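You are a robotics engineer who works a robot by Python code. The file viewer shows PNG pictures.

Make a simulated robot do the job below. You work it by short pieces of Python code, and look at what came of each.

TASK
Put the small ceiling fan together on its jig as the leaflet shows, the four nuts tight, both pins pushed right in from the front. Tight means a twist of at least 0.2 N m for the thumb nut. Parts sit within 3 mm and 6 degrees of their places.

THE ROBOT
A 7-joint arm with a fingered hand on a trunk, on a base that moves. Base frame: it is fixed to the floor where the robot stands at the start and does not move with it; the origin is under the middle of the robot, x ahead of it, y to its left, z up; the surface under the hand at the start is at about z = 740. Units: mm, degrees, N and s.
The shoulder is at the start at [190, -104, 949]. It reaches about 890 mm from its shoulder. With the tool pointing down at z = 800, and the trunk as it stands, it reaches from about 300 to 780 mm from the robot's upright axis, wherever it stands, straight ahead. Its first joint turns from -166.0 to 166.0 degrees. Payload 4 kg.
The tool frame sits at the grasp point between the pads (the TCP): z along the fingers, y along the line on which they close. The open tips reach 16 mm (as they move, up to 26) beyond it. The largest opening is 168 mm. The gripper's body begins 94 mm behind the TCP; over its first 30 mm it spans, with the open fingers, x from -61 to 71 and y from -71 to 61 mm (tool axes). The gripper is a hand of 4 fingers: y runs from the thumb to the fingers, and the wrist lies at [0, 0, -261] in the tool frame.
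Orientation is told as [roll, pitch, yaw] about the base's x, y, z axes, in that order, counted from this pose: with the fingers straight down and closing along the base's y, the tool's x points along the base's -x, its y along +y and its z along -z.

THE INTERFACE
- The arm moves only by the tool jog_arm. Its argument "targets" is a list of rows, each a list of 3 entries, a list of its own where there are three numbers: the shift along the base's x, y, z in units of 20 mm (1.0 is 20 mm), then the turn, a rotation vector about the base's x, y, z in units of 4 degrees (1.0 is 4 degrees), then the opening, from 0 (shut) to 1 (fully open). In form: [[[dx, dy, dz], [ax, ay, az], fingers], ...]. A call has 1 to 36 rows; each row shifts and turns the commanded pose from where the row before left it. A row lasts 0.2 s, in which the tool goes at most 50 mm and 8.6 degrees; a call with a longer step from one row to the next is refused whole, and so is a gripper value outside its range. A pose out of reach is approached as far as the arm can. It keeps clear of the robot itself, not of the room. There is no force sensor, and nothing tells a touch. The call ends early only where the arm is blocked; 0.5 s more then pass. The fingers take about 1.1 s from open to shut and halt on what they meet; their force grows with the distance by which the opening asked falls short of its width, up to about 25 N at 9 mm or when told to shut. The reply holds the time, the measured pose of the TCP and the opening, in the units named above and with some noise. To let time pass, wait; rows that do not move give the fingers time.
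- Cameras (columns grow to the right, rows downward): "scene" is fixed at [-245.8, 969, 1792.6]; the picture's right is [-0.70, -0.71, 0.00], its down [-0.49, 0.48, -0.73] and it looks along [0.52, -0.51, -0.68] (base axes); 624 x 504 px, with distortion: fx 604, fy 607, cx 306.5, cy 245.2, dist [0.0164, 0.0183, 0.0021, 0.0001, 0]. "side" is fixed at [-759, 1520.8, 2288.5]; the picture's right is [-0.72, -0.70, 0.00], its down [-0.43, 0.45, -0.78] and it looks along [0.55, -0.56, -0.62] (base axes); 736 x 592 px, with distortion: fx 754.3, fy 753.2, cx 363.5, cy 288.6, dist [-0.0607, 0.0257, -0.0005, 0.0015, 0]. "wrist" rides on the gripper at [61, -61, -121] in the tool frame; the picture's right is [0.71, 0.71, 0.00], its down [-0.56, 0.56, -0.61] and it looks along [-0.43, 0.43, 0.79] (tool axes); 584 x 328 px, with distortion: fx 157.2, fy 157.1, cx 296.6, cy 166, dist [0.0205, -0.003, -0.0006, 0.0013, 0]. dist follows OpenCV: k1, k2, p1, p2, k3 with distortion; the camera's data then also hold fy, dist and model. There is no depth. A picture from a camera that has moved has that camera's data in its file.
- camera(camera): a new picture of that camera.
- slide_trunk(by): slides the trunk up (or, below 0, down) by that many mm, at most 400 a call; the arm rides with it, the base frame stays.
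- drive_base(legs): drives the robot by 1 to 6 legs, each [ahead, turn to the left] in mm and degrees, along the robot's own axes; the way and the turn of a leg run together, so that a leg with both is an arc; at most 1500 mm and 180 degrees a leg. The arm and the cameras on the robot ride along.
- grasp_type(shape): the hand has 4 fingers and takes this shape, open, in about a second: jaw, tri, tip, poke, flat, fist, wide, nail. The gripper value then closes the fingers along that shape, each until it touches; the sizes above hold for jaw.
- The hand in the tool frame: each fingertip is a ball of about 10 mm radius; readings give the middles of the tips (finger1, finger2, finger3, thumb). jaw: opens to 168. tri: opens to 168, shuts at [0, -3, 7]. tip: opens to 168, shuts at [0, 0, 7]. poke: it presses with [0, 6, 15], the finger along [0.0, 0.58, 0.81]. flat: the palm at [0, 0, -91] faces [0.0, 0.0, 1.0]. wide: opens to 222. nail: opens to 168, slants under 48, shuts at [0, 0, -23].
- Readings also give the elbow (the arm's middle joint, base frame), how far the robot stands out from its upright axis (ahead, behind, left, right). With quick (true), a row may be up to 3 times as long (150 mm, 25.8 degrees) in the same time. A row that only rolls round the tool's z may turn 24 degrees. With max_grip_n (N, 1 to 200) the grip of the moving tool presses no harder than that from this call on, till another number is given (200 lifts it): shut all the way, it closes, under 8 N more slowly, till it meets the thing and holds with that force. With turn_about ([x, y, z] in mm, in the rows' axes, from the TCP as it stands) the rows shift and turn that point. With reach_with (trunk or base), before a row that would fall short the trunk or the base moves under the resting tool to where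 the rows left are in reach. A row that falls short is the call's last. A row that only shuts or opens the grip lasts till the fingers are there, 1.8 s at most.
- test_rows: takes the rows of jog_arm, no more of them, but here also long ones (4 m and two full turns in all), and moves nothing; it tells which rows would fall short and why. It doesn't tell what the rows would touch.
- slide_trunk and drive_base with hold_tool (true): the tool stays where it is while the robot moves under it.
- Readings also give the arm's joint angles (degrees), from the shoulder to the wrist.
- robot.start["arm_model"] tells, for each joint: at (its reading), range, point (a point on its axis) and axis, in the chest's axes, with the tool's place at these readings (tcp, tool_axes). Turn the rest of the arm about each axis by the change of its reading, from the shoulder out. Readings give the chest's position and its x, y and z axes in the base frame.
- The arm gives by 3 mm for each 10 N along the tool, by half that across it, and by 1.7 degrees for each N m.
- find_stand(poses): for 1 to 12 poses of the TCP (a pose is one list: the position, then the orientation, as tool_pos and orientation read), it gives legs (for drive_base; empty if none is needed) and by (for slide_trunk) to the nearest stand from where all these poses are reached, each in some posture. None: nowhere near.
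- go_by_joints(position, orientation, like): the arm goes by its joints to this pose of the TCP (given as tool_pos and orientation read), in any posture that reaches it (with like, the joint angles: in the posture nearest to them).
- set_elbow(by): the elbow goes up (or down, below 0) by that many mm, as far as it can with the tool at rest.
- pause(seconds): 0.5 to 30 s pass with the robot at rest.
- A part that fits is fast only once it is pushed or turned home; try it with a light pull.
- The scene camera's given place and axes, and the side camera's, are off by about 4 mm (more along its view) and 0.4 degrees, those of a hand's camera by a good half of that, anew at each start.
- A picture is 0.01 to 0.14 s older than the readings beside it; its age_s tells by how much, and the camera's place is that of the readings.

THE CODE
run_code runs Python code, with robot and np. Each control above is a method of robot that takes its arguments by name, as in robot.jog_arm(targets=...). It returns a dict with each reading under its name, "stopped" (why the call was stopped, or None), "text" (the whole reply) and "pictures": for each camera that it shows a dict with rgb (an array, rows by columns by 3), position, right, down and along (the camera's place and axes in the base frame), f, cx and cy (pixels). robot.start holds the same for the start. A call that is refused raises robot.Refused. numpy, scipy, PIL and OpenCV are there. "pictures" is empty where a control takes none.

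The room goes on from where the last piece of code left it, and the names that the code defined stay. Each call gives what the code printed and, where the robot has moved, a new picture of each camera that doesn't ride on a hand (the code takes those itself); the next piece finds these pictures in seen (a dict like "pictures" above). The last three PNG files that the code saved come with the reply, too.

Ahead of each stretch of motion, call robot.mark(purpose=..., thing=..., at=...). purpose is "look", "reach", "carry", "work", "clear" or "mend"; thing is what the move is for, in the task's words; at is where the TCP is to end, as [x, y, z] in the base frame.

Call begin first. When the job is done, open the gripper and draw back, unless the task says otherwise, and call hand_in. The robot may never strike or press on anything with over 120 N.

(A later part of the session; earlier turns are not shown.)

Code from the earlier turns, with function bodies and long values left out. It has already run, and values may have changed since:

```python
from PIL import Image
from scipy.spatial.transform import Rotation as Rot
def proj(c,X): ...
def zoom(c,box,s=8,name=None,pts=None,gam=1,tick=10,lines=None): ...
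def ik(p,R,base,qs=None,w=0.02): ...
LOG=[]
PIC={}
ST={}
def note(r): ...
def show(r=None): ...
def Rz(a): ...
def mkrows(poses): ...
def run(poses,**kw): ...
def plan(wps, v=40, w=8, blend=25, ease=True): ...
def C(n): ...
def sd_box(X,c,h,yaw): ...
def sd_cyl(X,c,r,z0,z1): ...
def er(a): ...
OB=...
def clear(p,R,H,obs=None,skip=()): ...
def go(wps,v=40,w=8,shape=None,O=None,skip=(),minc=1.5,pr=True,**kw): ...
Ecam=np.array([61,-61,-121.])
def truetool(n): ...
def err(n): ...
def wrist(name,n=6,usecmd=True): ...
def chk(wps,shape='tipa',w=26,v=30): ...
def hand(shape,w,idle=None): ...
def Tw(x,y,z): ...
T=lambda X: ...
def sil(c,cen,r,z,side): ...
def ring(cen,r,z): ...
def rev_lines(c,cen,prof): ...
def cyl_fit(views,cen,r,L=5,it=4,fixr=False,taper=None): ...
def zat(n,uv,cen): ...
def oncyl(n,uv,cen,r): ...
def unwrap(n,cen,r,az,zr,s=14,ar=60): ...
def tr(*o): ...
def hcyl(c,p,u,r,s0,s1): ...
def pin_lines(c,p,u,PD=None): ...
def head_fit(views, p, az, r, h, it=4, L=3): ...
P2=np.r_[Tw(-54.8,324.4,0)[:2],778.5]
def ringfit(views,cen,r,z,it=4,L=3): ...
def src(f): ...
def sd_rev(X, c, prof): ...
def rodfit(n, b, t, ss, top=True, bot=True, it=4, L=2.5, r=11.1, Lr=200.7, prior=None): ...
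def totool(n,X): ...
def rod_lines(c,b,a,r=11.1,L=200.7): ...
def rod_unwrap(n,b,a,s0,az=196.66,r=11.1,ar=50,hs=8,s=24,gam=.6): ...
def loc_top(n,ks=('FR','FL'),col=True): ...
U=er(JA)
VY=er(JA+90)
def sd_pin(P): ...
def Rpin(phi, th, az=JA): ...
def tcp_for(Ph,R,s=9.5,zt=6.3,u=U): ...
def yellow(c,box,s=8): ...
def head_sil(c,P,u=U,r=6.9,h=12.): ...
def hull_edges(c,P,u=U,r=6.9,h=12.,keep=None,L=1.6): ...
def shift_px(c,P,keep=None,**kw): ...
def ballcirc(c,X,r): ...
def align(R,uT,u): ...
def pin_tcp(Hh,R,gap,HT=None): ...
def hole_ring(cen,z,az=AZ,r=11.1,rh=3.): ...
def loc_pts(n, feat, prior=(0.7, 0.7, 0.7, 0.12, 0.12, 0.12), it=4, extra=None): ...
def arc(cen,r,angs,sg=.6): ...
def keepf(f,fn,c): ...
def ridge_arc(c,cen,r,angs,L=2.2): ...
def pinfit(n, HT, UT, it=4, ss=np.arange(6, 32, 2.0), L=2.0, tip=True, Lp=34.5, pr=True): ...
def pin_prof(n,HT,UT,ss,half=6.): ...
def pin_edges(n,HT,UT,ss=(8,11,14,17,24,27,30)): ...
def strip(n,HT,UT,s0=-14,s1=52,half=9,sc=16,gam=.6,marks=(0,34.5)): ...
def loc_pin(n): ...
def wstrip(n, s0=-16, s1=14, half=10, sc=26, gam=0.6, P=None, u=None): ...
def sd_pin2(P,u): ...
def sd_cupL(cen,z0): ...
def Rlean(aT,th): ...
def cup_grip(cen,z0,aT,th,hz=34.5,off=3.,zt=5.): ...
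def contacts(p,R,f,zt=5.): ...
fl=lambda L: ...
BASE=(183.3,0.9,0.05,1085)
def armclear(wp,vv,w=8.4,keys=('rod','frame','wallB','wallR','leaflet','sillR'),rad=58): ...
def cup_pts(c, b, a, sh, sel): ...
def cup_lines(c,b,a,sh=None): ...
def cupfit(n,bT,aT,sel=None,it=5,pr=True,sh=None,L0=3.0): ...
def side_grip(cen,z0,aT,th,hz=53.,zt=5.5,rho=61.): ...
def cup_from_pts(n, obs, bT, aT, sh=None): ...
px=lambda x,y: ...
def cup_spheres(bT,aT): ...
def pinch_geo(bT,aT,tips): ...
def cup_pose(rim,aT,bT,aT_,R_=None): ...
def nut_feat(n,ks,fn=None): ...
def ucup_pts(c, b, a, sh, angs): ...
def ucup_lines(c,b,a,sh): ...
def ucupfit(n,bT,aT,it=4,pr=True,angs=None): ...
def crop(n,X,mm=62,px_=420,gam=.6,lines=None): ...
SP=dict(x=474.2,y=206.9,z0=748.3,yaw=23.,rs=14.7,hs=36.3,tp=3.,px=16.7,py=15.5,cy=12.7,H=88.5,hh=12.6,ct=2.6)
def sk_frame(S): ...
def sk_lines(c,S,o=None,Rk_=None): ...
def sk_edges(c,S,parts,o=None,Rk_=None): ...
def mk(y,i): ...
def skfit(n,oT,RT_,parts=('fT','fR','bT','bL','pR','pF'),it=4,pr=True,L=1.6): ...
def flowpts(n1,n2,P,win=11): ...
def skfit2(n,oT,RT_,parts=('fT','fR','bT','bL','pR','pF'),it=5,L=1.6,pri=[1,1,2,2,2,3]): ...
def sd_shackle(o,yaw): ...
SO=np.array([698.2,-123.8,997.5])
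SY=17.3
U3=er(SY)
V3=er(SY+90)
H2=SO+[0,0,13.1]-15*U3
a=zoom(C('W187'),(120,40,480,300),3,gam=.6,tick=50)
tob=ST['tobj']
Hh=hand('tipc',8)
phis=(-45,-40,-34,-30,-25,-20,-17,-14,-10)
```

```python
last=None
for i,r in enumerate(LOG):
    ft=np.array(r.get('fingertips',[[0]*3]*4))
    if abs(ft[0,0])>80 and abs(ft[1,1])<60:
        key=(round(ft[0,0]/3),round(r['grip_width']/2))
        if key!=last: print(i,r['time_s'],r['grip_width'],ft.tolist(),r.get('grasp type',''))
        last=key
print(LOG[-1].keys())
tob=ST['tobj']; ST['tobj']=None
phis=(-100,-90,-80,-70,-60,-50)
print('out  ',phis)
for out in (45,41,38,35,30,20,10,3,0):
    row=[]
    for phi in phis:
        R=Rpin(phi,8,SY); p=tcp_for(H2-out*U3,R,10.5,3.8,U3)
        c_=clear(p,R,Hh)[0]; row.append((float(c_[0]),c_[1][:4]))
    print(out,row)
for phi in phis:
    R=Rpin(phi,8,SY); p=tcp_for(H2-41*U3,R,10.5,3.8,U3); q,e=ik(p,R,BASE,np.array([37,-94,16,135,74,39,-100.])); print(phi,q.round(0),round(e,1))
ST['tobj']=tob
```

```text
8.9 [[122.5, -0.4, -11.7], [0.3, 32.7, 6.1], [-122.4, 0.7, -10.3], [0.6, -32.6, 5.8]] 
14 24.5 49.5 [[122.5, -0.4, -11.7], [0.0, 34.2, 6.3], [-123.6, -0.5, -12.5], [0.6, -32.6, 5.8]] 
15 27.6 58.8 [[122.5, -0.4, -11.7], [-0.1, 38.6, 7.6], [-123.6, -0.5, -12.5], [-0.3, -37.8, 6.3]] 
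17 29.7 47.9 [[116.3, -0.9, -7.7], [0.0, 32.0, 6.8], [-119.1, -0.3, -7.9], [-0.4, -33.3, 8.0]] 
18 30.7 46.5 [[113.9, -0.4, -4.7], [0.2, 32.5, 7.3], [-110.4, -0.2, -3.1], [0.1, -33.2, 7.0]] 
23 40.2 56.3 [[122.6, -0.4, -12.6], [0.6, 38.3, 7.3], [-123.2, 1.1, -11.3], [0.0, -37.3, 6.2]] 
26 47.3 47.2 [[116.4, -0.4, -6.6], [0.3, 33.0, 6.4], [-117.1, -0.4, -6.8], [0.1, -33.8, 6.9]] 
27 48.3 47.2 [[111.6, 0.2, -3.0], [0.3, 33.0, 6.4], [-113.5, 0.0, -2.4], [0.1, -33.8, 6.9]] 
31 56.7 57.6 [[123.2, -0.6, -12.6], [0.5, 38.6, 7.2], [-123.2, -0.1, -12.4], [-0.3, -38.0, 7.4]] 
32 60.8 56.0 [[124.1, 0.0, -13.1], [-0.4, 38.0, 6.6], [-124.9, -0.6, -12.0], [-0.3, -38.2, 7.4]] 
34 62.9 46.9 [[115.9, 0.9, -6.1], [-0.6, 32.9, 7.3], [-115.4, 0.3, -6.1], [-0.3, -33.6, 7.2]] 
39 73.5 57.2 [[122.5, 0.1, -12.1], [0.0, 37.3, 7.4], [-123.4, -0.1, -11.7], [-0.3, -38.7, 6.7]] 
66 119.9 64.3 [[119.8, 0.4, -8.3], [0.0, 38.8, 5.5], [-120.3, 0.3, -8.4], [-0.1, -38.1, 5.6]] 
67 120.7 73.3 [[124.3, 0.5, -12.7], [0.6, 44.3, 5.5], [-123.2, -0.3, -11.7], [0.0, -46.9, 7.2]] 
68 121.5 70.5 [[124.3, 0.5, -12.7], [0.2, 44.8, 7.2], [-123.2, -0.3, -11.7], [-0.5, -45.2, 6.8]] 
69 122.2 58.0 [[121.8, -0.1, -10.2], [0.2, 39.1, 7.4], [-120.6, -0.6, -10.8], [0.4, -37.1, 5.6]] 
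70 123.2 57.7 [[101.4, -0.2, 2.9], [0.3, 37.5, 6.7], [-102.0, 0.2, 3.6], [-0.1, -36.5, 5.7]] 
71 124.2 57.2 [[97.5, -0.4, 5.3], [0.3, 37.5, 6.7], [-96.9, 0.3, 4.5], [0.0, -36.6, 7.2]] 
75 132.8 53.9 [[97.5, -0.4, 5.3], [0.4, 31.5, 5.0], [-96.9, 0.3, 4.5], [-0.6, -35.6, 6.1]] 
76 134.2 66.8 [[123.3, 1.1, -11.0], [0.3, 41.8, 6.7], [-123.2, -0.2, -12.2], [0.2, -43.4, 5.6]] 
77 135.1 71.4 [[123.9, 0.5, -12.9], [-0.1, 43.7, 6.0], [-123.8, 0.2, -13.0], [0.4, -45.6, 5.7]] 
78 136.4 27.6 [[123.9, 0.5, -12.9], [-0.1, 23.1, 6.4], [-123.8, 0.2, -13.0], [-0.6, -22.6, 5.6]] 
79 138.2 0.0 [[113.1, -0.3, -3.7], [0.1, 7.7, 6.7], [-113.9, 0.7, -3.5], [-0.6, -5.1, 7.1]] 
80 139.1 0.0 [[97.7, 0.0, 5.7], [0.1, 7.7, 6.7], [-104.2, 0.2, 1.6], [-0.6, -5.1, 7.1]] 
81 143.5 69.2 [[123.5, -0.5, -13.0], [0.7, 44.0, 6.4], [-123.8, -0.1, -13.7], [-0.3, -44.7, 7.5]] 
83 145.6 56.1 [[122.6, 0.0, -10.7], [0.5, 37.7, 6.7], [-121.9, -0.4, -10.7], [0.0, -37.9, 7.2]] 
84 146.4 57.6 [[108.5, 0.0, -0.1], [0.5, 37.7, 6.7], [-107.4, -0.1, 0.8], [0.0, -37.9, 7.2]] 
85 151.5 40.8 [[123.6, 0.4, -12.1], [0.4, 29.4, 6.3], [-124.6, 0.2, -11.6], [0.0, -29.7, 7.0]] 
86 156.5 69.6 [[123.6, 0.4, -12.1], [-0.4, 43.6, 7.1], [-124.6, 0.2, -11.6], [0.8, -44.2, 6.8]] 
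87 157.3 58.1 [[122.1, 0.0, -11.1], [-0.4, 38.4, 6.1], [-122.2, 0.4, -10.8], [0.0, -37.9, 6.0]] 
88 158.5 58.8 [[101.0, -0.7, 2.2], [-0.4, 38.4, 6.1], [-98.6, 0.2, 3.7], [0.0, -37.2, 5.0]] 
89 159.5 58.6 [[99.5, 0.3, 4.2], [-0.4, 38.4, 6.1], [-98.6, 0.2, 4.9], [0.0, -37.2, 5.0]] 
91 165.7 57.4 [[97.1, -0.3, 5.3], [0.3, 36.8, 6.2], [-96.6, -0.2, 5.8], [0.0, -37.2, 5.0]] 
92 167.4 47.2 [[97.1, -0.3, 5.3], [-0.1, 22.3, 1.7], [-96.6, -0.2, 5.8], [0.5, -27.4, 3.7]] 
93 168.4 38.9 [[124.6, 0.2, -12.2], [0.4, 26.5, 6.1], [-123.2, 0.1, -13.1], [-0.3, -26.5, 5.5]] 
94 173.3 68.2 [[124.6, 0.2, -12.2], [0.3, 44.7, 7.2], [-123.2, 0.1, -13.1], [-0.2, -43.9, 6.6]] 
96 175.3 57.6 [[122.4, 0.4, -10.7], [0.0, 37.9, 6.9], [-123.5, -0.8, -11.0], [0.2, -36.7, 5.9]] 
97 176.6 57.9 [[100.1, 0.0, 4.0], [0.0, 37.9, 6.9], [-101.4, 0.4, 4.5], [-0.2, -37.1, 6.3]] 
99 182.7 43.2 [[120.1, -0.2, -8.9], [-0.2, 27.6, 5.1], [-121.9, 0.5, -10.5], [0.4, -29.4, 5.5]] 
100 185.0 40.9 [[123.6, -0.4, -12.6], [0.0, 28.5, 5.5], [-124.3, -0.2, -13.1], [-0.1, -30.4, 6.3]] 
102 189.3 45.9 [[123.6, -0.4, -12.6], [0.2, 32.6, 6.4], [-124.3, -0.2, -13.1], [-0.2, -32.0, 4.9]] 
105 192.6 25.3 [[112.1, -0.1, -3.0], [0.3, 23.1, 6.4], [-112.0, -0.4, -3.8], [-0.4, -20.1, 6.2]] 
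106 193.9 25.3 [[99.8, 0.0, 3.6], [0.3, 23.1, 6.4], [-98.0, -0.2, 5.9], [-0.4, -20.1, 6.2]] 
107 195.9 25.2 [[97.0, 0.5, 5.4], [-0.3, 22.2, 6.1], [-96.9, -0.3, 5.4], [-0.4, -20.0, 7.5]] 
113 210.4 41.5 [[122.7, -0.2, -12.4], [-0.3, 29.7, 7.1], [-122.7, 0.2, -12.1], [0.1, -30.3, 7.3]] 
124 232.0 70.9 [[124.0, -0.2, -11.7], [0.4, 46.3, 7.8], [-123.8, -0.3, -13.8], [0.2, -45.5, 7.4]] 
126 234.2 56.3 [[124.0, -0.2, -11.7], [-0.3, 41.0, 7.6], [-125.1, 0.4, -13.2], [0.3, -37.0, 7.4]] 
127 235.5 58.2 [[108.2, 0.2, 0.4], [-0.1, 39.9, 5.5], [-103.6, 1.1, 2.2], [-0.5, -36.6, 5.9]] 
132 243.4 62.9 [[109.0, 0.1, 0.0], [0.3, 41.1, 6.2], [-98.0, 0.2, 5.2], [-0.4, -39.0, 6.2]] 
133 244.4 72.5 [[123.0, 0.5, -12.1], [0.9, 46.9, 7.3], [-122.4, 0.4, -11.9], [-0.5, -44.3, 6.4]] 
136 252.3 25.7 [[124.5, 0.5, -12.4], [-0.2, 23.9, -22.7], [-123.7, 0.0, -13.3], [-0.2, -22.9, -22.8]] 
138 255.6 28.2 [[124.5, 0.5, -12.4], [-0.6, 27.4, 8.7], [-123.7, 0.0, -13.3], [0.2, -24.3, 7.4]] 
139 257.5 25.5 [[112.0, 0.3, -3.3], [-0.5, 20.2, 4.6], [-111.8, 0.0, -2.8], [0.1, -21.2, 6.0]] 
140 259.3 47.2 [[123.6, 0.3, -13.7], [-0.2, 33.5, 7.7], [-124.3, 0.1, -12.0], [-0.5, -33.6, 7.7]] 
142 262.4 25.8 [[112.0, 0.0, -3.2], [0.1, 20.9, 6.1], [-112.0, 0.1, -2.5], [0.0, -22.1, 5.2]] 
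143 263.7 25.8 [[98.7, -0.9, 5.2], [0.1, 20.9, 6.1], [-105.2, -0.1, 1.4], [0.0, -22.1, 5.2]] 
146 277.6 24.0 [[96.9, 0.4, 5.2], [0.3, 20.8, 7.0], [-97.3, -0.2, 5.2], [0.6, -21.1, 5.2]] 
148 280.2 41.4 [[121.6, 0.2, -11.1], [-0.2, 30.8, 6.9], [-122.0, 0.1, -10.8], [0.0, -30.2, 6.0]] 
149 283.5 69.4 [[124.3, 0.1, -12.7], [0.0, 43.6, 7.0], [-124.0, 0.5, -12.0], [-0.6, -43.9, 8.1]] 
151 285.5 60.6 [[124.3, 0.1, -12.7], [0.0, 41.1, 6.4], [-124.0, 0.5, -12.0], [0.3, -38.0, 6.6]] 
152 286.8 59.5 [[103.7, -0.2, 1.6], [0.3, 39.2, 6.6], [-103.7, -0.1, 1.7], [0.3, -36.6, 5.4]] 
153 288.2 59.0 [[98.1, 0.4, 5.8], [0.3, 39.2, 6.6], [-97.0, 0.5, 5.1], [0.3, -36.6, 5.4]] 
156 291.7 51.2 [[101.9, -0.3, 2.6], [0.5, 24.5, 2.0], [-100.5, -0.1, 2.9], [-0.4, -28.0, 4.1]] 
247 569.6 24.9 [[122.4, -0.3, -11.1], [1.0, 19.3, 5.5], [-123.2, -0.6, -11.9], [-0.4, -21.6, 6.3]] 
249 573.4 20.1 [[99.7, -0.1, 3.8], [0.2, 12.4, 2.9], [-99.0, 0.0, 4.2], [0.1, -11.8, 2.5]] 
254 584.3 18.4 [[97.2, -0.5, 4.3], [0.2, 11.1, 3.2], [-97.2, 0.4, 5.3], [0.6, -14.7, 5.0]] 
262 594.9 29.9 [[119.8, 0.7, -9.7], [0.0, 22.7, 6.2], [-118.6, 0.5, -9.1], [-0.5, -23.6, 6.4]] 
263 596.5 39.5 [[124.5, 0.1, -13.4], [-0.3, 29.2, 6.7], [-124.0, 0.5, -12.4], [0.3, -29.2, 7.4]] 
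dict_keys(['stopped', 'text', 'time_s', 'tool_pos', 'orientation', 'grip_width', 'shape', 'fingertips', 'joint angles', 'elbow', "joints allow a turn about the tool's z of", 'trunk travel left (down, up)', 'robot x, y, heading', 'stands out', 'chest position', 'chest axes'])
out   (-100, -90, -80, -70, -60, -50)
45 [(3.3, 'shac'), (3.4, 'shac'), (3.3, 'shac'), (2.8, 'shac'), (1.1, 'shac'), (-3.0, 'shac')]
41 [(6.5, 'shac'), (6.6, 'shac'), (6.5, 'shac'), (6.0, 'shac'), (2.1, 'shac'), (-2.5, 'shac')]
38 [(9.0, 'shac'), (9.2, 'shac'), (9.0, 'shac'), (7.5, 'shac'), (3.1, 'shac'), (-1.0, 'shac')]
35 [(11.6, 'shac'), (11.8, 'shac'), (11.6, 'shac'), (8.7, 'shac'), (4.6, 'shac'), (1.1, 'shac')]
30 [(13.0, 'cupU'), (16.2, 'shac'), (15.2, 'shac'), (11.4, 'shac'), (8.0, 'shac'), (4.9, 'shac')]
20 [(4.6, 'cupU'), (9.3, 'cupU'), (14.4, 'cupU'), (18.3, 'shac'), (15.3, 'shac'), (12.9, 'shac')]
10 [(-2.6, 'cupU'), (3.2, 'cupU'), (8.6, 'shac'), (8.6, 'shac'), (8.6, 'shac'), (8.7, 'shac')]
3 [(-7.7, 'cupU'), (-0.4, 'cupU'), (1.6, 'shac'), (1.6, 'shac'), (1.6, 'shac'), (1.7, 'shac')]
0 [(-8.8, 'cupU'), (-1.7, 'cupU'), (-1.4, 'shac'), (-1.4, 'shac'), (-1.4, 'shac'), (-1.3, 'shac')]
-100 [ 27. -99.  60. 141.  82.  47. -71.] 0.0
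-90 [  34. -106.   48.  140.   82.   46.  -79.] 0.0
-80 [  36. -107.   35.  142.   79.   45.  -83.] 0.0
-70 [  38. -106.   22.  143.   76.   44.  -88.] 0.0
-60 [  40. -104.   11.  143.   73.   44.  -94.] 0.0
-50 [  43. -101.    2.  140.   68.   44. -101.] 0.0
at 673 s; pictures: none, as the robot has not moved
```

```python
print([j['range'] for j in robot.start['arm_model']['joints']] if 'joints' in robot.start['arm_model'] else robot.start['arm_model'])
tob=ST['tobj']; ST['tobj']=None
P2t=P2.copy(); P2t[2]=777.0
for phi,th in ((-35,8),(-45,10),(-50,11),(-55,12),(45,10)):
    R=Rpin(phi,th); p=tcp_for(P2t,R,10.5,3.8)
    q,e=ik(p,R,BASE,np.array([60,-70,0,100,40,50,-100.]))
    o={}
    for s in np.linspace(0,38.5,12):
        for v_,k in clear(p-s*U,R,hand('tipc',8),skip=('pin2',))[:3]: o[k]=min(o.get(k,99),float(v_))
    print(phi,th,q.round(0),round(e,1),'open',fl(clear(p,R,hand('tip',24))[:4]),'pull',o)
    rows=mkrows([(ST['cp']+[0,0,90],ST['cR'],.3),(p-32*R[:,2],R,.15),(p,R,.15)])
    print('   ',robot.test_rows(targets=rows)['text'][:300])
for th in (8,10,12):
  for phi in (-60,-68,-75):
    R=Rpin(phi,th,SY); print(th,phi,[float(clear(tcp_for(H2-out*U3,R,10.5,3.8,U3),R,Hh)[0][0]) for out in (48,45,41,35,20,3,0)])
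ST['tobj']=tob
```

```text
{'at': [38.58, -21.75, 1.5, 88.51, -28.22, 89.99, -78.6], 'range': [[-164.0, 164.0], [-135.0, 135.0], [-84.0, 118.0], [2.0, 147.0], [-84.0, 84.0], [-115.0, 115.0], [-172.0, 172.0]], 'point': [[60.0, 0.0, -159.7], [189.8, -103.5, -79.7], [189.8, -103.5, 0.1], [230.7, -115.9, 261.3], [433.2, -177.1, 297.2], [506.6, -162.3, 297.2], [506.6, -162.3, 227.2]], 'axis': [[0.0, 0.0, -1.0], [0.0, 0.0, -1.0], [0.2894, 0.9572, 0.0], [0.2894, 0.9572, 0.0], [-0.0001, 0.0, -1.0], [-0.1975, 0.9803, 0.0001], [0.0, 0.0001, -1.0]], 'slides': [False, False, False, False, False, False, False], 'tcp': [506.6, -162.3, 36.4], 'tool_axes': [[-1.0, 0.0001, 0.0], [0.0001, 1.0, 0.0001], [0.0, 0.0001, -1.0]]}
-35 8 [  30. -115.   53.   99.   35.   53.  -48.] 0.0 open [(0.8, 'block'), (4.6, 'pin2'), (5.9, 'tray'), (10.6, 'table')] pull {'block': 0.3, 'rail': 1.7, 'tray': 8.7, 'table': 13.4}
    every row is in reach
fingertips at the last pose, as now bent (base frame): [[524.0, 162.0, 772.0], [538.0, 185.0, 763.0], [563.0, 177.0, 777.0], [548.0, 152.0, 787.0]]
-45 10 [  21. -111.   60.   95.   45.   59.  -52.] 0.0 open [(0.6, 'block'), (3.5, 'tray'), (4.4, 'pin2'), (8.2, 'table')] pull {'block': 0.4, 'rail': 1.0, 'tray': 8.0, 'table': 12.7}
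    every row is in reach
fingertips at the last pose, as now bent (base frame): [[525.0, 161.0, 772.0], [539.0, 182.0, 761.0], [563.0, 177.0, 778.0], [547.0, 154.0, 790.0]]
-50 11 [  15. -108.   64.   93.   49.   62.  -55.] 0.0 open [(0.6, 'block'), (2.1, 'tray'), (4.3, 'pin2'), (6.8, 'table')] pull {'block': 0.4, 'rail': 1.0, 'tray': 8.0, 'table': 12.7}
    every row is in reach
fingertips at the last pose, as now bent (base frame): [[525.0, 160.0, 773.0], [539.0, 181.0, 760.0], [563.0, 178.0, 778.0], [547.0, 155.0, 792.0]]
-55 12 [   9. -105.   67.   92.   54.   64.  -57.] 0.0 open [(0.5, 'block'), (0.6, 'tray'), (4.2, 'pin2'), (5.3, 'table')] pull {'block': 0.5, 'tray': 5.3, 'rail': 1.5, 'table': 10.0}
    every row is in reach
fingertips at the last pose, as now bent (base frame): [[525.0, 160.0, 773.0], [540.0, 180.0, 759.0], [563.0, 178.0, 778.0], [547.0, 156.0, 793.0]]
45 10 [ 71. -89.  51. 124. -44.  -7. -86.] 0.0 open [(-19.7, 'bladeFL'), (-10.4, 'post1'), (0.4, 'block'), (3.5, 'tray')] pull {'bladeFL': -19.7, 'post1': -11.0, 'block': 0.4, 'rail': 1.0, 'tray': 8.0}
    every row is in reach
fingertips at the last pose, as now bent (base frame): [[522.0, 168.0, 772.0], [538.0, 185.0, 789.0], [564.0, 175.0, 778.0], [546.0, 157.0, 759.0]]
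8 -60 [-0.4, 1.1, 2.1, 4.6, 15.3, 1.6, -1.4]
8 -68 [0.3, 2.6, 5.4, 7.8, 17.7, 1.6, -1.4]
8 -75 [0.7, 3.0, 6.3, 10.8, 16.9, 1.6, -1.4]
10 -60 [0.9, 1.1, 2.1, 5.2, 15.6, 1.9, -1.1]
10 -68 [1.8, 4.0, 5.6, 8.3, 18.1, 1.8, -1.2]
10 -75 [2.4, 4.6, 7.6, 11.0, 17.1, 1.8, -1.1]
12 -60 [0.9, 1.5, 2.6, 5.5, 16.0, 2.1, -0.9]
12 -68 [3.6, 4.8, 6.2, 8.6, 18.4, 2.1, -0.9]
12 -75 [4.1, 6.2, 8.9, 11.5, 17.4, 2.1, -0.9]
at 673 s; pictures: scene, side
```

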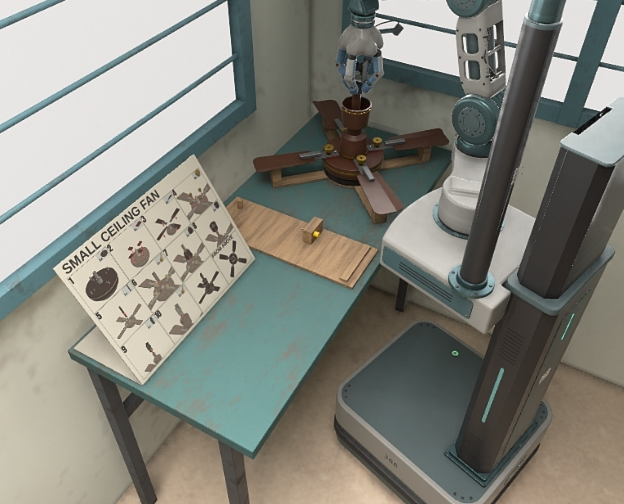

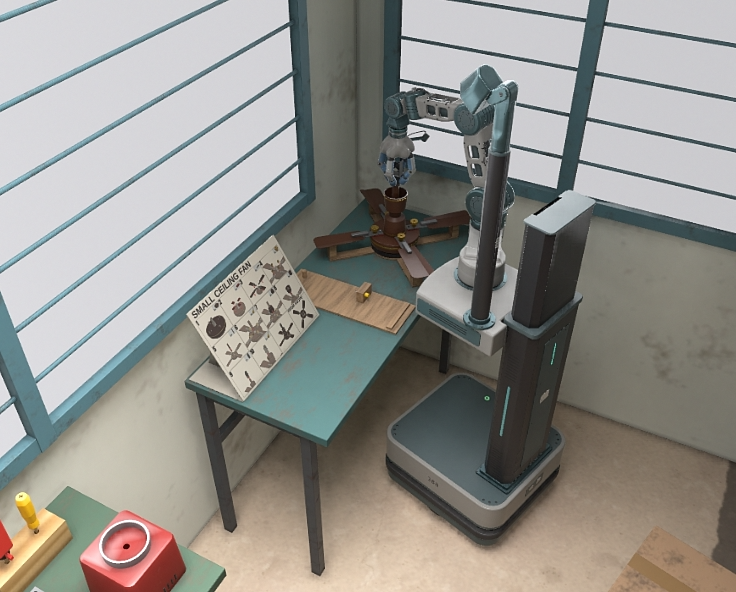

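```python
robot.mark(purpose='clear',thing='shackle',at=[699.3,-123.8,1114.])
p=ST['cp'].copy(); R=ST['cR']
r=run([(p+[0,0,.6],R,34/168),(p+[0,0,1.2],R,50/168),(p+[0,0,1.5],R,62/168)]); show(r)
ST['held']=None; ST['tobj']=None
wrist('W229'); n='W229'; loc_pts(n,nut_feat(n,['FR','BR','FL']))
a=zoom(C(n),(245,90,345,245),7,gam=.6); b=zoom(C(n),(245,90,345,245),7,gam=.6,lines=sk_lines(C(n),SP,SO,Rz(SY)))
Image.fromarray(np.hstack([a,b])).save('a.png')
```

```text
t 674.6 pos [697.5, -123.9, 1021.5] ori [0.3, -0.4, 16.9] w 61.0 stop None
   q [57.5, -59.6, 10.1, 98.3, -0.9, 71.3, -103.9] tips [[40.5, -0.1, 6.7], [0.2, 39.7, 7.7], [-40.3, -0.3, 5.9], [0.3, -39.6, 7.4]] trunk [-569.0, 21.0]
   cmd [ 699.26 -123.83 1021.1 ] [ 0.   0.  17.2] meas-cmd [-1.76 -0.07  0.4 ]
W229 dp [-0.22 -0.73 -0.35  0.18 -0.03 -0.27] res [(-0.13, 0.35), (-0.15, 0.18), (-0.1, 0.21)] err [-1.2  -0.41 -0.75]
at 675 s; pictures: scene, side, a.png
```

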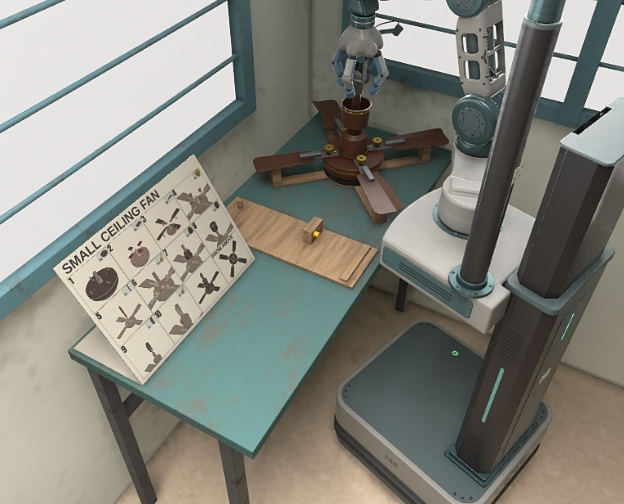

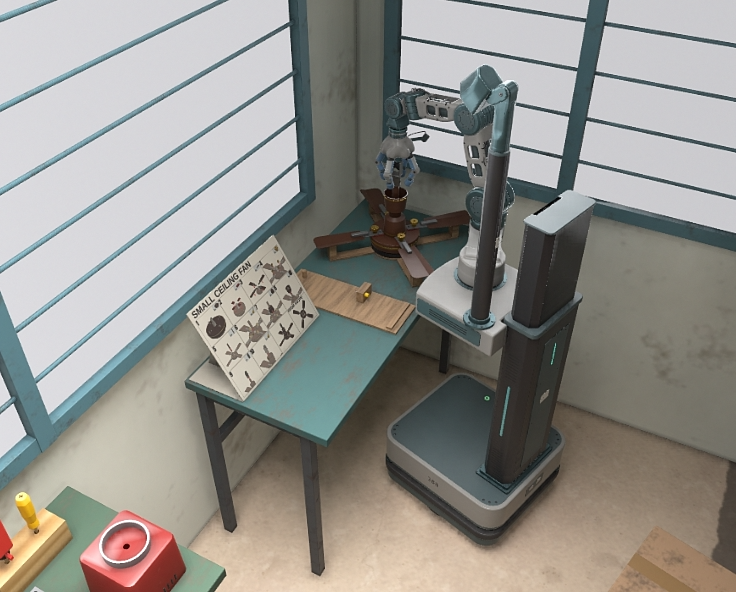

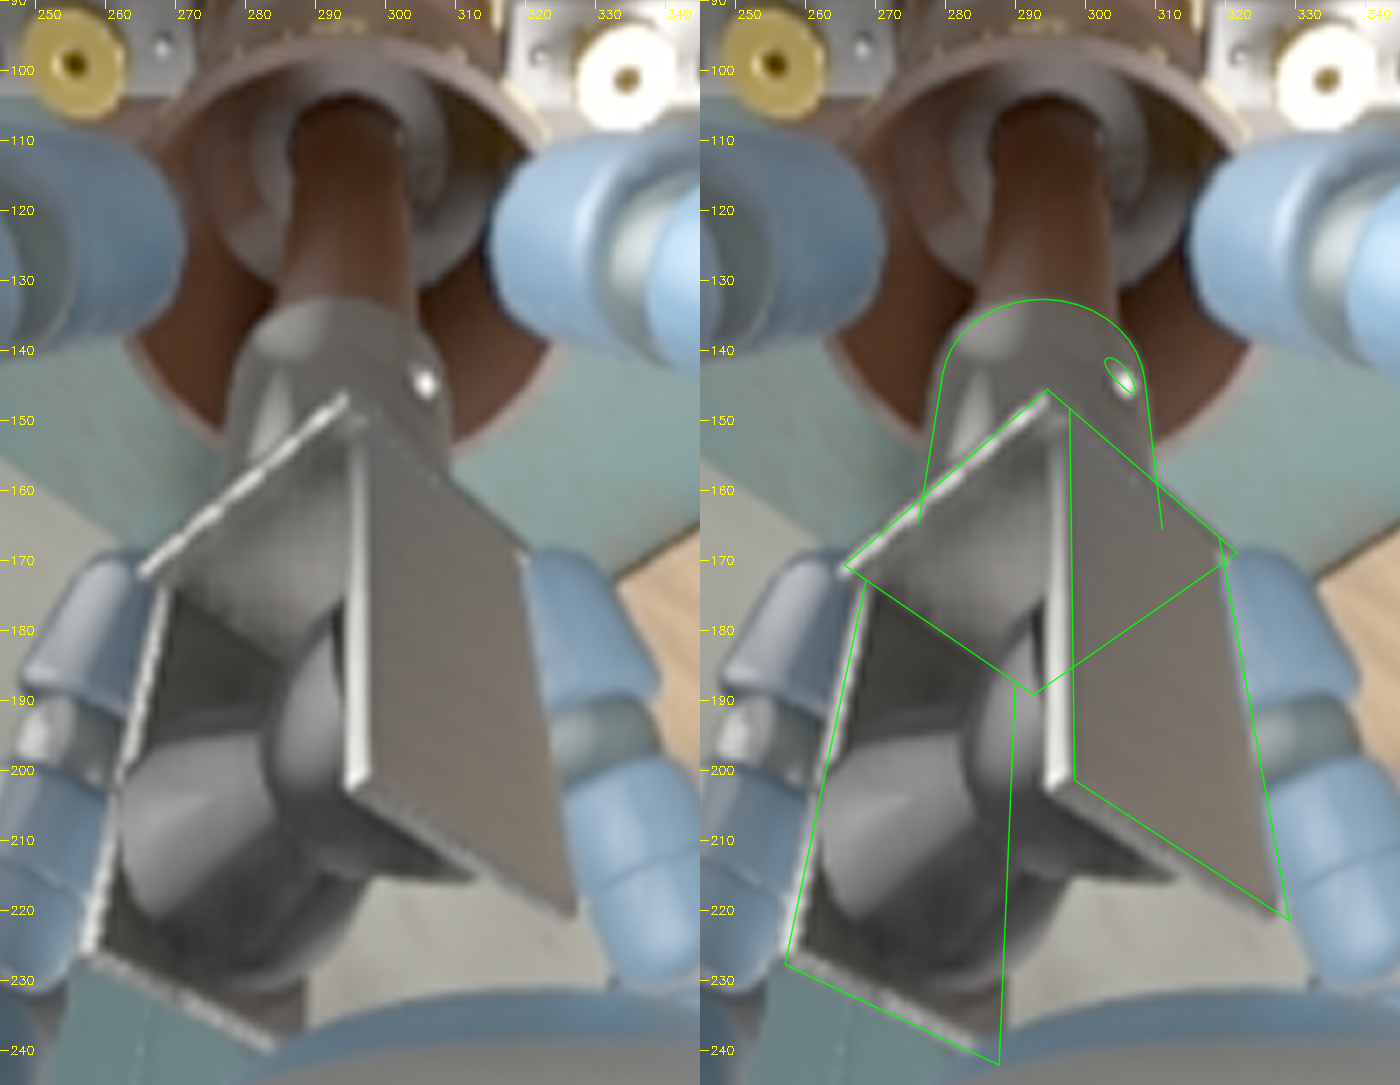

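```python
p=ST['cp'].copy(); R=ST['cR']
top=p+[0,0,93]+35*V3-8*U3
wp=[(p+[0,0,45]+6*V3,None,.72),(top,None,1.0)]
for p_,R_,g_ in plan(wp,v=25): print(p_.round(0),round(g_,2),fl(clear(p_,R_,hand('jaw',min(168*g_,62+ (p_[2]-p[2])*.8)))[:2]))
robot.mark(purpose='clear',thing='shackle',at=top.tolist())
r=go(wp,v=25)
robot.mark(purpose='reach',thing='second pin',at=tcp_for(P2t,Rpin(-45,9),11,3.8).tolist())
r=note(robot.grasp_type(shape='tip')); ST['g']=1.0; show(r)
wrist('W230'); n='W230'; loc_pts(n,nut_feat(n,['FR','FL','BR']))
zoom(C(n),(190,40,350,200),7,'a.png',gam=.6,lines=sk_lines(C(n),SP,SO,Rz(SY)));
```

```text
[ 699. -123. 1031.] 0.45 [(17.9, 'shackle'), (23.0, 'rod')]
[ 698. -120. 1051.] 0.61 [(24.4, 'shackle'), (29.8, 'rod')]
[ 696. -116. 1071.] 0.75 [(29.6, 'shackle'), (40.6, 'rod')]
[ 690. -106. 1088.] 0.85 [(25.8, 'shackle'), (49.9, 'rod')]
[ 684.  -97. 1105.] 0.95 [(24.7, 'shackle'), (62.5, 'rod')]
[ 681.  -93. 1114.] 1.0 [(27.1, 'shackle'), (69.6, 'rod')]
t 676.3 pos [679.8, -94.0, 1114.6] ori [0.1, -0.4, 16.8] w 167.4 stop None
   q [51.7, -56.5, 2.4, 89.0, -6.5, 88.2, -95.7] tips [[92.5, 0.5, 7.1], [0.3, 93.3, 6.7], [-91.9, -0.2, 6.8], [-0.4, -92.9, 6.9]] trunk [-569.0, 21.0]
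   cmd [ 681.22  -92.79 1114.1 ] [ 0.   0.  17.2] meas-cmd [-1.42 -1.21  0.5 ]
t 677.2 pos [679.5, -91.9, 1114.3] ori [0.1, -0.3, 16.8] w 168.0 stop None
   q [51.7, -56.4, 2.4, 89.1, -6.8, 88.1, -95.5] tips [[122.8, 0.4, -11.5], [0.3, 93.3, 6.7], [-120.2, -0.3, -9.9], [-0.4, -92.9, 6.9]] trunk [-569.0, 21.0]
   cmd [ 681.22  -92.79 1114.1 ] [ 0.   0.  17.2] meas-cmd [-1.72  0.89  0.2 ]
W230 dp [-0.21 -0.52 -0.07  0.15 -0.04 -0.52] res [(-0.05, 0.32), (0.08, 0.24), (0.21, 0.57)] err [-1.9   0.02 -0.49]
at 677 s; pictures: scene, side, a.png
```

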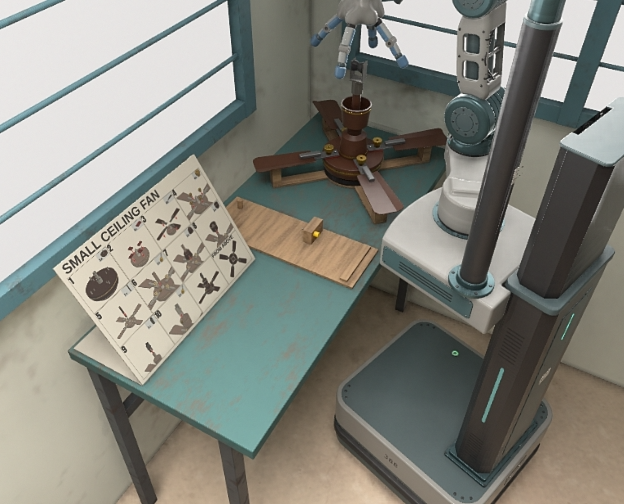

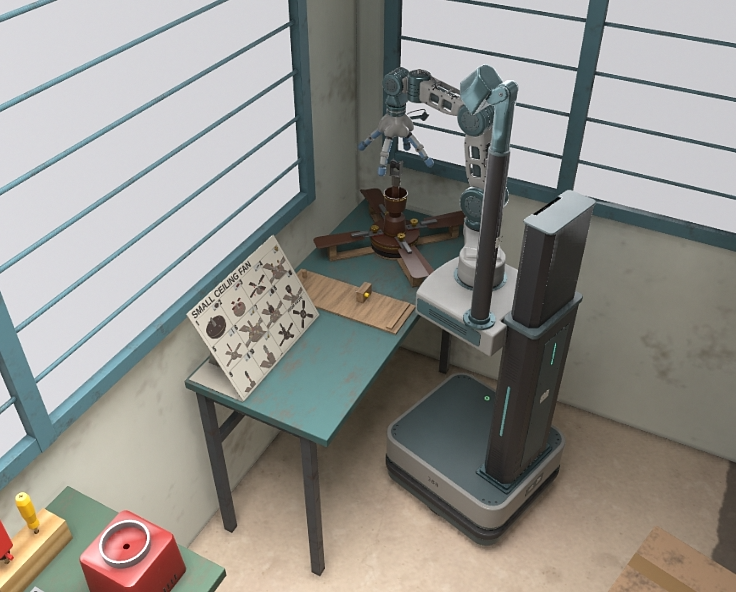

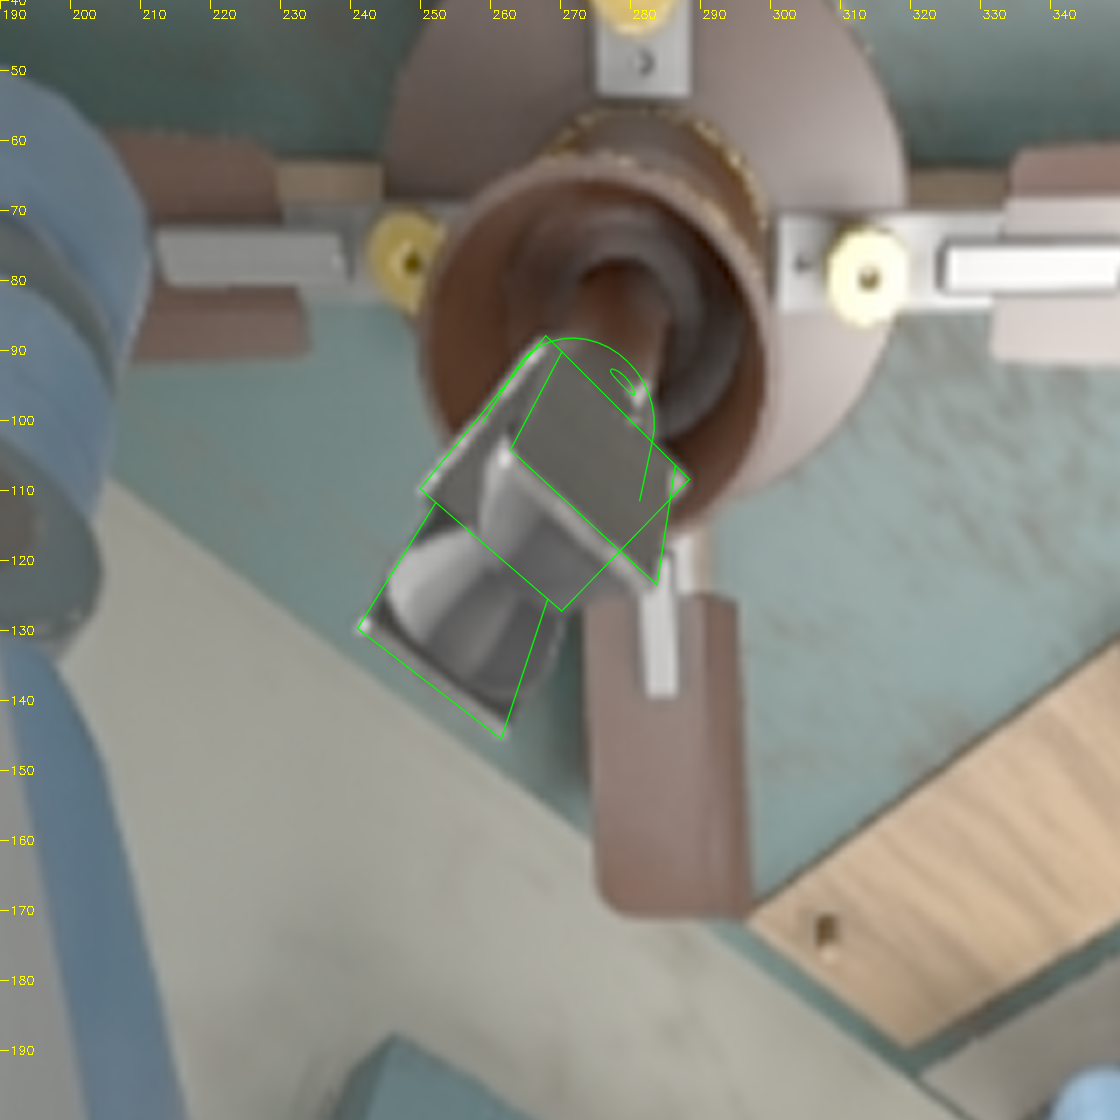

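```python
Rp=Rpin(-45,9); pp=tcp_for(P2t,Rp,11,3.8)
hov=pp-32*Rp[:,2]
mid=Tw(-25,150,1085.) if False else np.r_[ST['cp'][:2]+115*VY[:2]-22*U[:2],1090.]
Rm=Rot.from_rotvec(Rot.from_matrix(Rp@ST['cR'].T).as_rotvec()*.25).as_matrix()@ST['cR']
wp=[(mid,Rm,.6),(hov+[0,0,25]-8*Rp[:,2],Rp,24/168),(hov,None,24/168)]
print(chk(wp,'tip',24,40)); print(chk(wp[:1],'tip',168,40))
print(armclear(wp,40,keys=('shackle','rod','frame','wallB','leaflet')))
print(robot.test_rows(targets=mkrows(plan(wp,v=[40,42,20])))['text'][:300])
```

```text
[('shackle', 11.1), ('block', 16.8), ('pin2', 18.0), ('tray', 25.8), ('rod', 62.1), ('bladeFL', 94.5)]
[('shackle', 7.8), ('rod', 59.7), ('cupU', 128.5)]
({'shackle': 161.3, 'rod': 212.0, 'frame': 214.8, 'wallB': 239.5, 'leaflet': 161.8}, array([ -5., -87.,  48., 114.,  35.,  55., -41.]))
every row is in reach
fingertips at the last pose, as now bent (base frame): [[413.0, 152.0, 795.0], [513.0, 252.0, 731.0], [636.0, 246.0, 823.0], [550.0, 125.0, 863.0]]
at 677 s; pictures: scene, side
```

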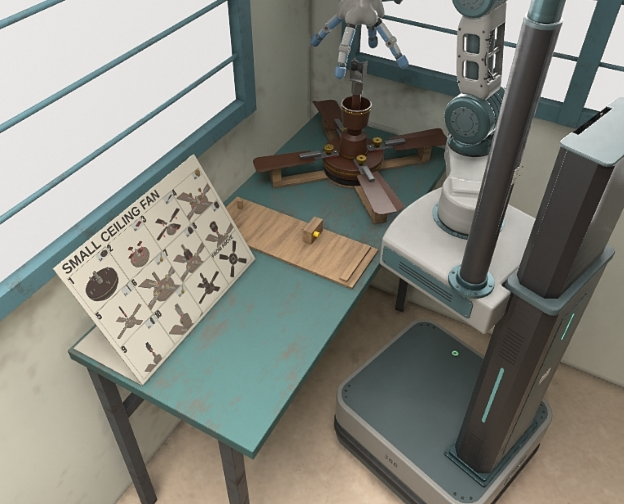

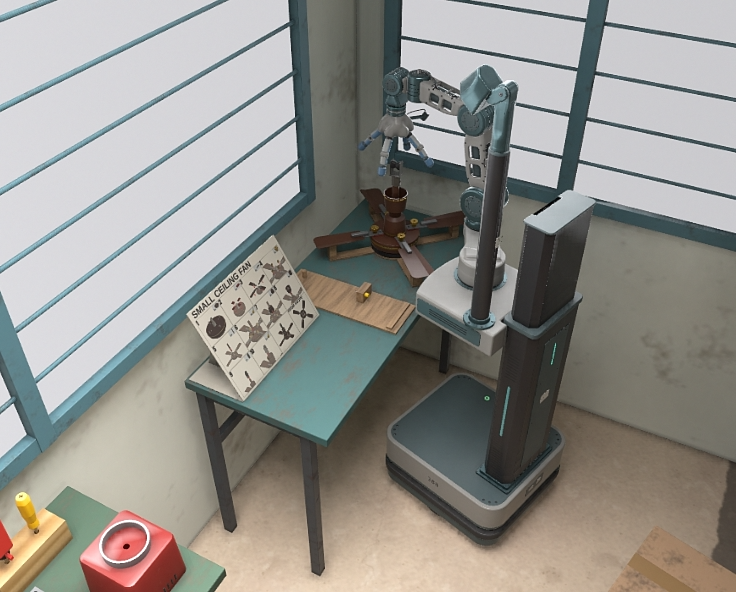

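```python
mid[2]=1100.
wp=[(mid,Rm,.5),(hov+[0,0,25]-8*Rp[:,2],Rp,24/168),(hov,None,24/168)]
robot.mark(purpose='reach',thing='second pin',at=pp.tolist())
r=go(wp,v=[40,42,20])
wrist('W231'); n='W231'; c=C(n); print('err',err(n))
uv=proj(c,P2t); print(uv)
b=(int(uv[0]-40),int(uv[1]-35),int(uv[0]+40),int(uv[1]+35))
a=zoom(c,b,9,gam=.6); b_=zoom(c,b,9,gam=.6,lines=pin_lines(c,P2t,U))
Image.fromarray(np.hstack([a,b_])).save('a.png'); zoom(c,(0,0,584,328),2,'b.png',gam=.6,tick=50);
```

```text
t 680.6 pos [528.1, 192.0, 800.2] ori [-45.4, -6.6, 23.0] w 25.2 stop None
   q [-7.2, -85.0, 48.4, 114.9, 34.1, 54.2, -39.3] tips [[119.2, 0.0, -7.8], [-0.3, 10.3, -0.1], [-119.1, -0.6, -8.5], [0.3, -12.8, 1.9]] trunk [-569.0, 21.0]
   cmd [530.49 192.58 802.  ] [-45.35  -6.35  23.05] meas-cmd [-2.39 -0.58 -1.8 ]
err [-1.07  0.19 -0.92]
[286.11 144.88]
at 681 s; pictures: scene, side, a.png, b.png
```

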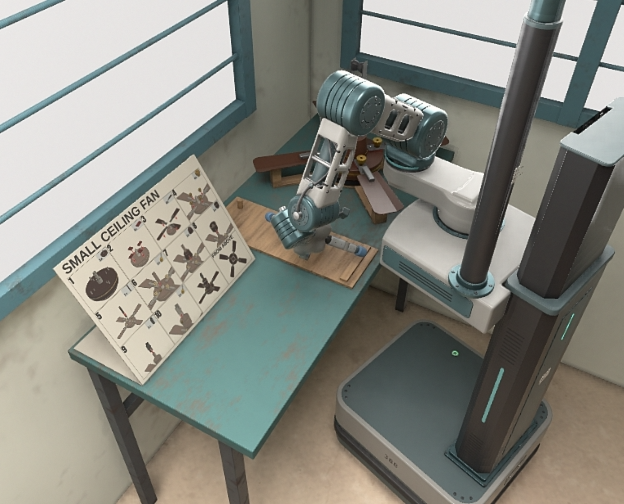

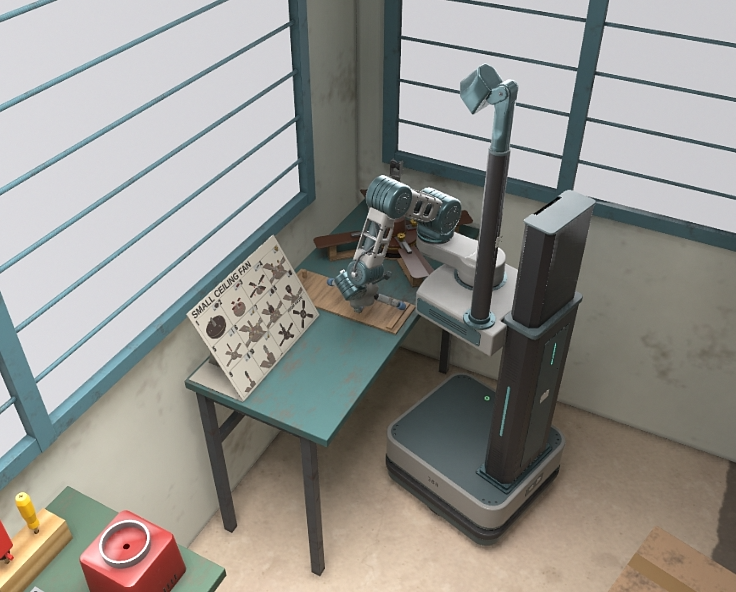

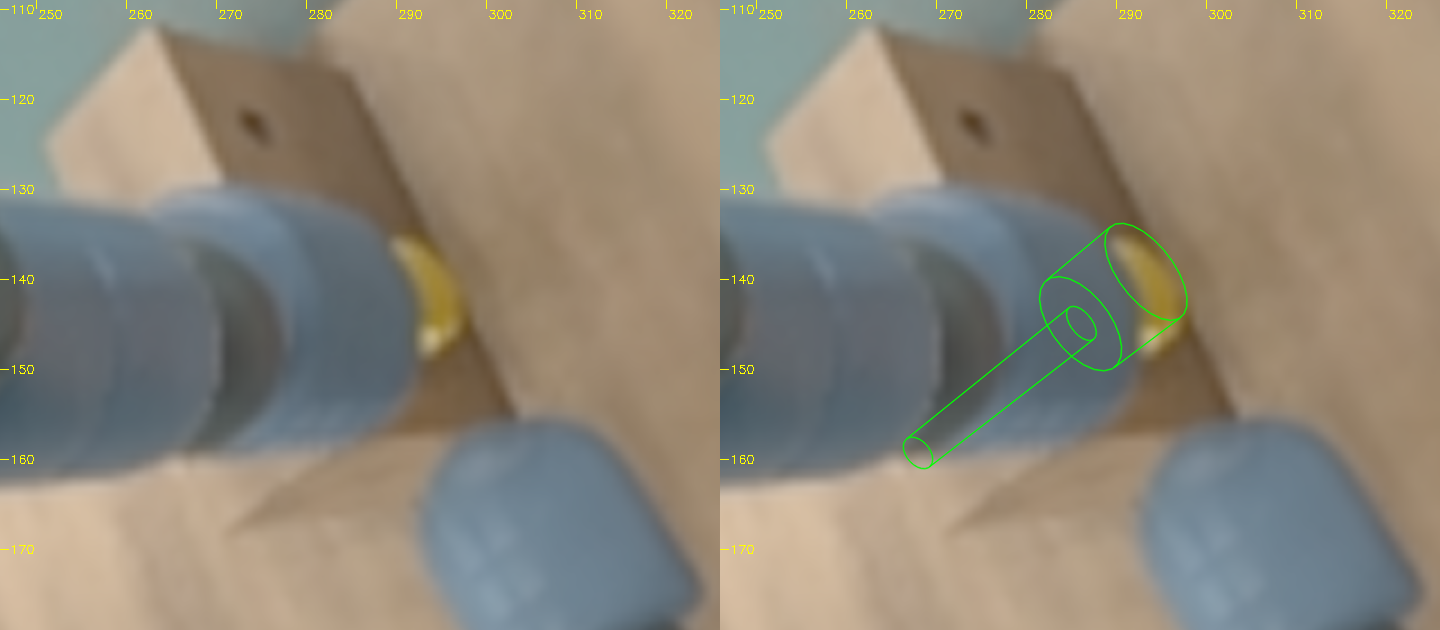

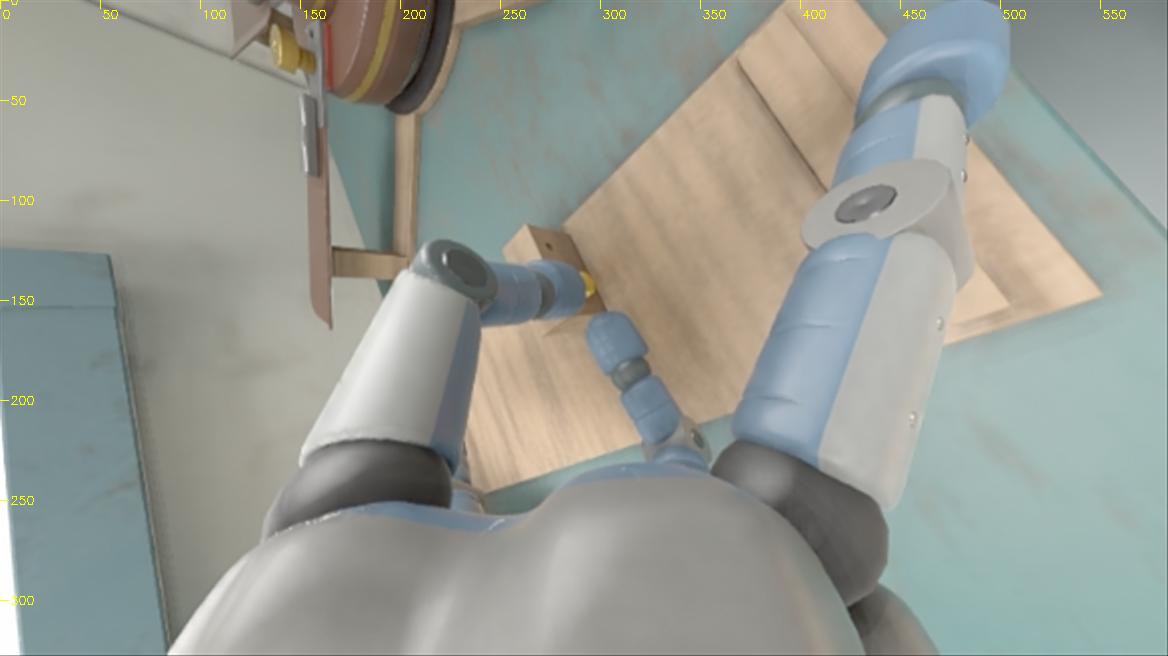

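```python
r=robot.camera(camera='wrist'); print({k:v for k,v in r.items() if k not in('pictures',)})
print(LOG[-1]['text'])
print(ST['g'],ST['g']*168)
for i in (245,246,247,248,249): print(LOG[i]['time_s'],LOG[i]['grip_width'],LOG[i]['fingertips'])
```

```text
{'stopped': None, 'text': 'taken', 'taken': ''}
time_s: 680.6
tool_pos: [528.1, 192.0, 800.2]
orientation: [-45.4, -6.6, 23.0]
grip_width: 25.2
shape: tip
fingertips: [[119.2, 0.0, -7.8], [-0.3, 10.3, -0.1], [-119.1, -0.6, -8.5], [0.3, -12.8, 1.9]]
joint angles: [-7.2, -85.0, 48.4, 114.9, 34.1, 54.2, -39.3]
elbow: [399.6, 242.5, 1234.5]
joints allow a turn about the tool's z of: [260.0, -130.0]
trunk travel left (down, up): [-569.0, 21.0]
robot x, y, heading: [182.8, -2.3, 0.2]
stands out: [466.0, 255.0, 412.0, 267.0]
chest position: [181.2, 0.1, 1086.6]
chest axes: [[1.0, 0.0008, 0.0], [-0.0008, 1.0, -0.0001], [0.0, 0.0001, 1.0]]
0.14285714285714285 24.0
565.5 65.1 [[40.6, 0.0, 7.4], [0.0, 41.6, 6.3], [-40.7, -0.1, 6.7], [0.1, -41.8, 5.7]]
566.4 167.5 [[115.1, 0.1, -5.8], [0.4, 91.3, 6.9], [-115.4, 0.4, -5.7], [0.4, -92.5, 6.0]]
569.6 24.9 [[122.4, -0.3, -11.1], [1.0, 19.3, 5.5], [-123.2, -0.6, -11.9], [-0.4, -21.6, 6.3]]
571.3 24.8 [[123.8, 0.4, -13.0], [-0.9, 20.5, 5.8], [-124.4, 0.0, -11.6], [-0.1, -21.8, 7.8]]
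573.4 20.1 [[99.7, -0.1, 3.8], [0.2, 12.4, 2.9], [-99.0, 0.0, 4.2], [0.1, -11.8, 2.5]]
at 681 s; pictures: none, as the robot has not moved
```

```python
wrist('W232'); ims=[]
for n in ['W184','W231','W232']:
    c=C(n); p,R=truetool(n); ft=np.array(PIC[n]['r']['fingertips']); print(n,ft.tolist(),PIC[n]['r']['time_s'])
    L=[ballcirc(c,p+R@ft[k],9.3) for k in (1,3)]
    ims.append(zoom(c,(230,110,345,215),5,gam=.6,lines=L))
Image.fromarray(np.hstack(ims)).save('a.png')
```

```text
W184 [[122.4, -0.3, -11.1], [1.0, 19.3, 5.5], [-123.2, -0.6, -11.9], [-0.4, -21.6, 6.3]] 569.6
W231 [[119.2, 0.0, -7.8], [-0.3, 10.3, -0.1], [-119.1, -0.6, -8.5], [0.3, -12.8, 1.9]] 680.6
W232 [[119.2, 0.0, -7.8], [-0.3, 10.3, -0.1], [-119.1, -0.6, -8.5], [0.3, -12.8, 1.9]] 680.6
at 681 s; pictures: a.png
```

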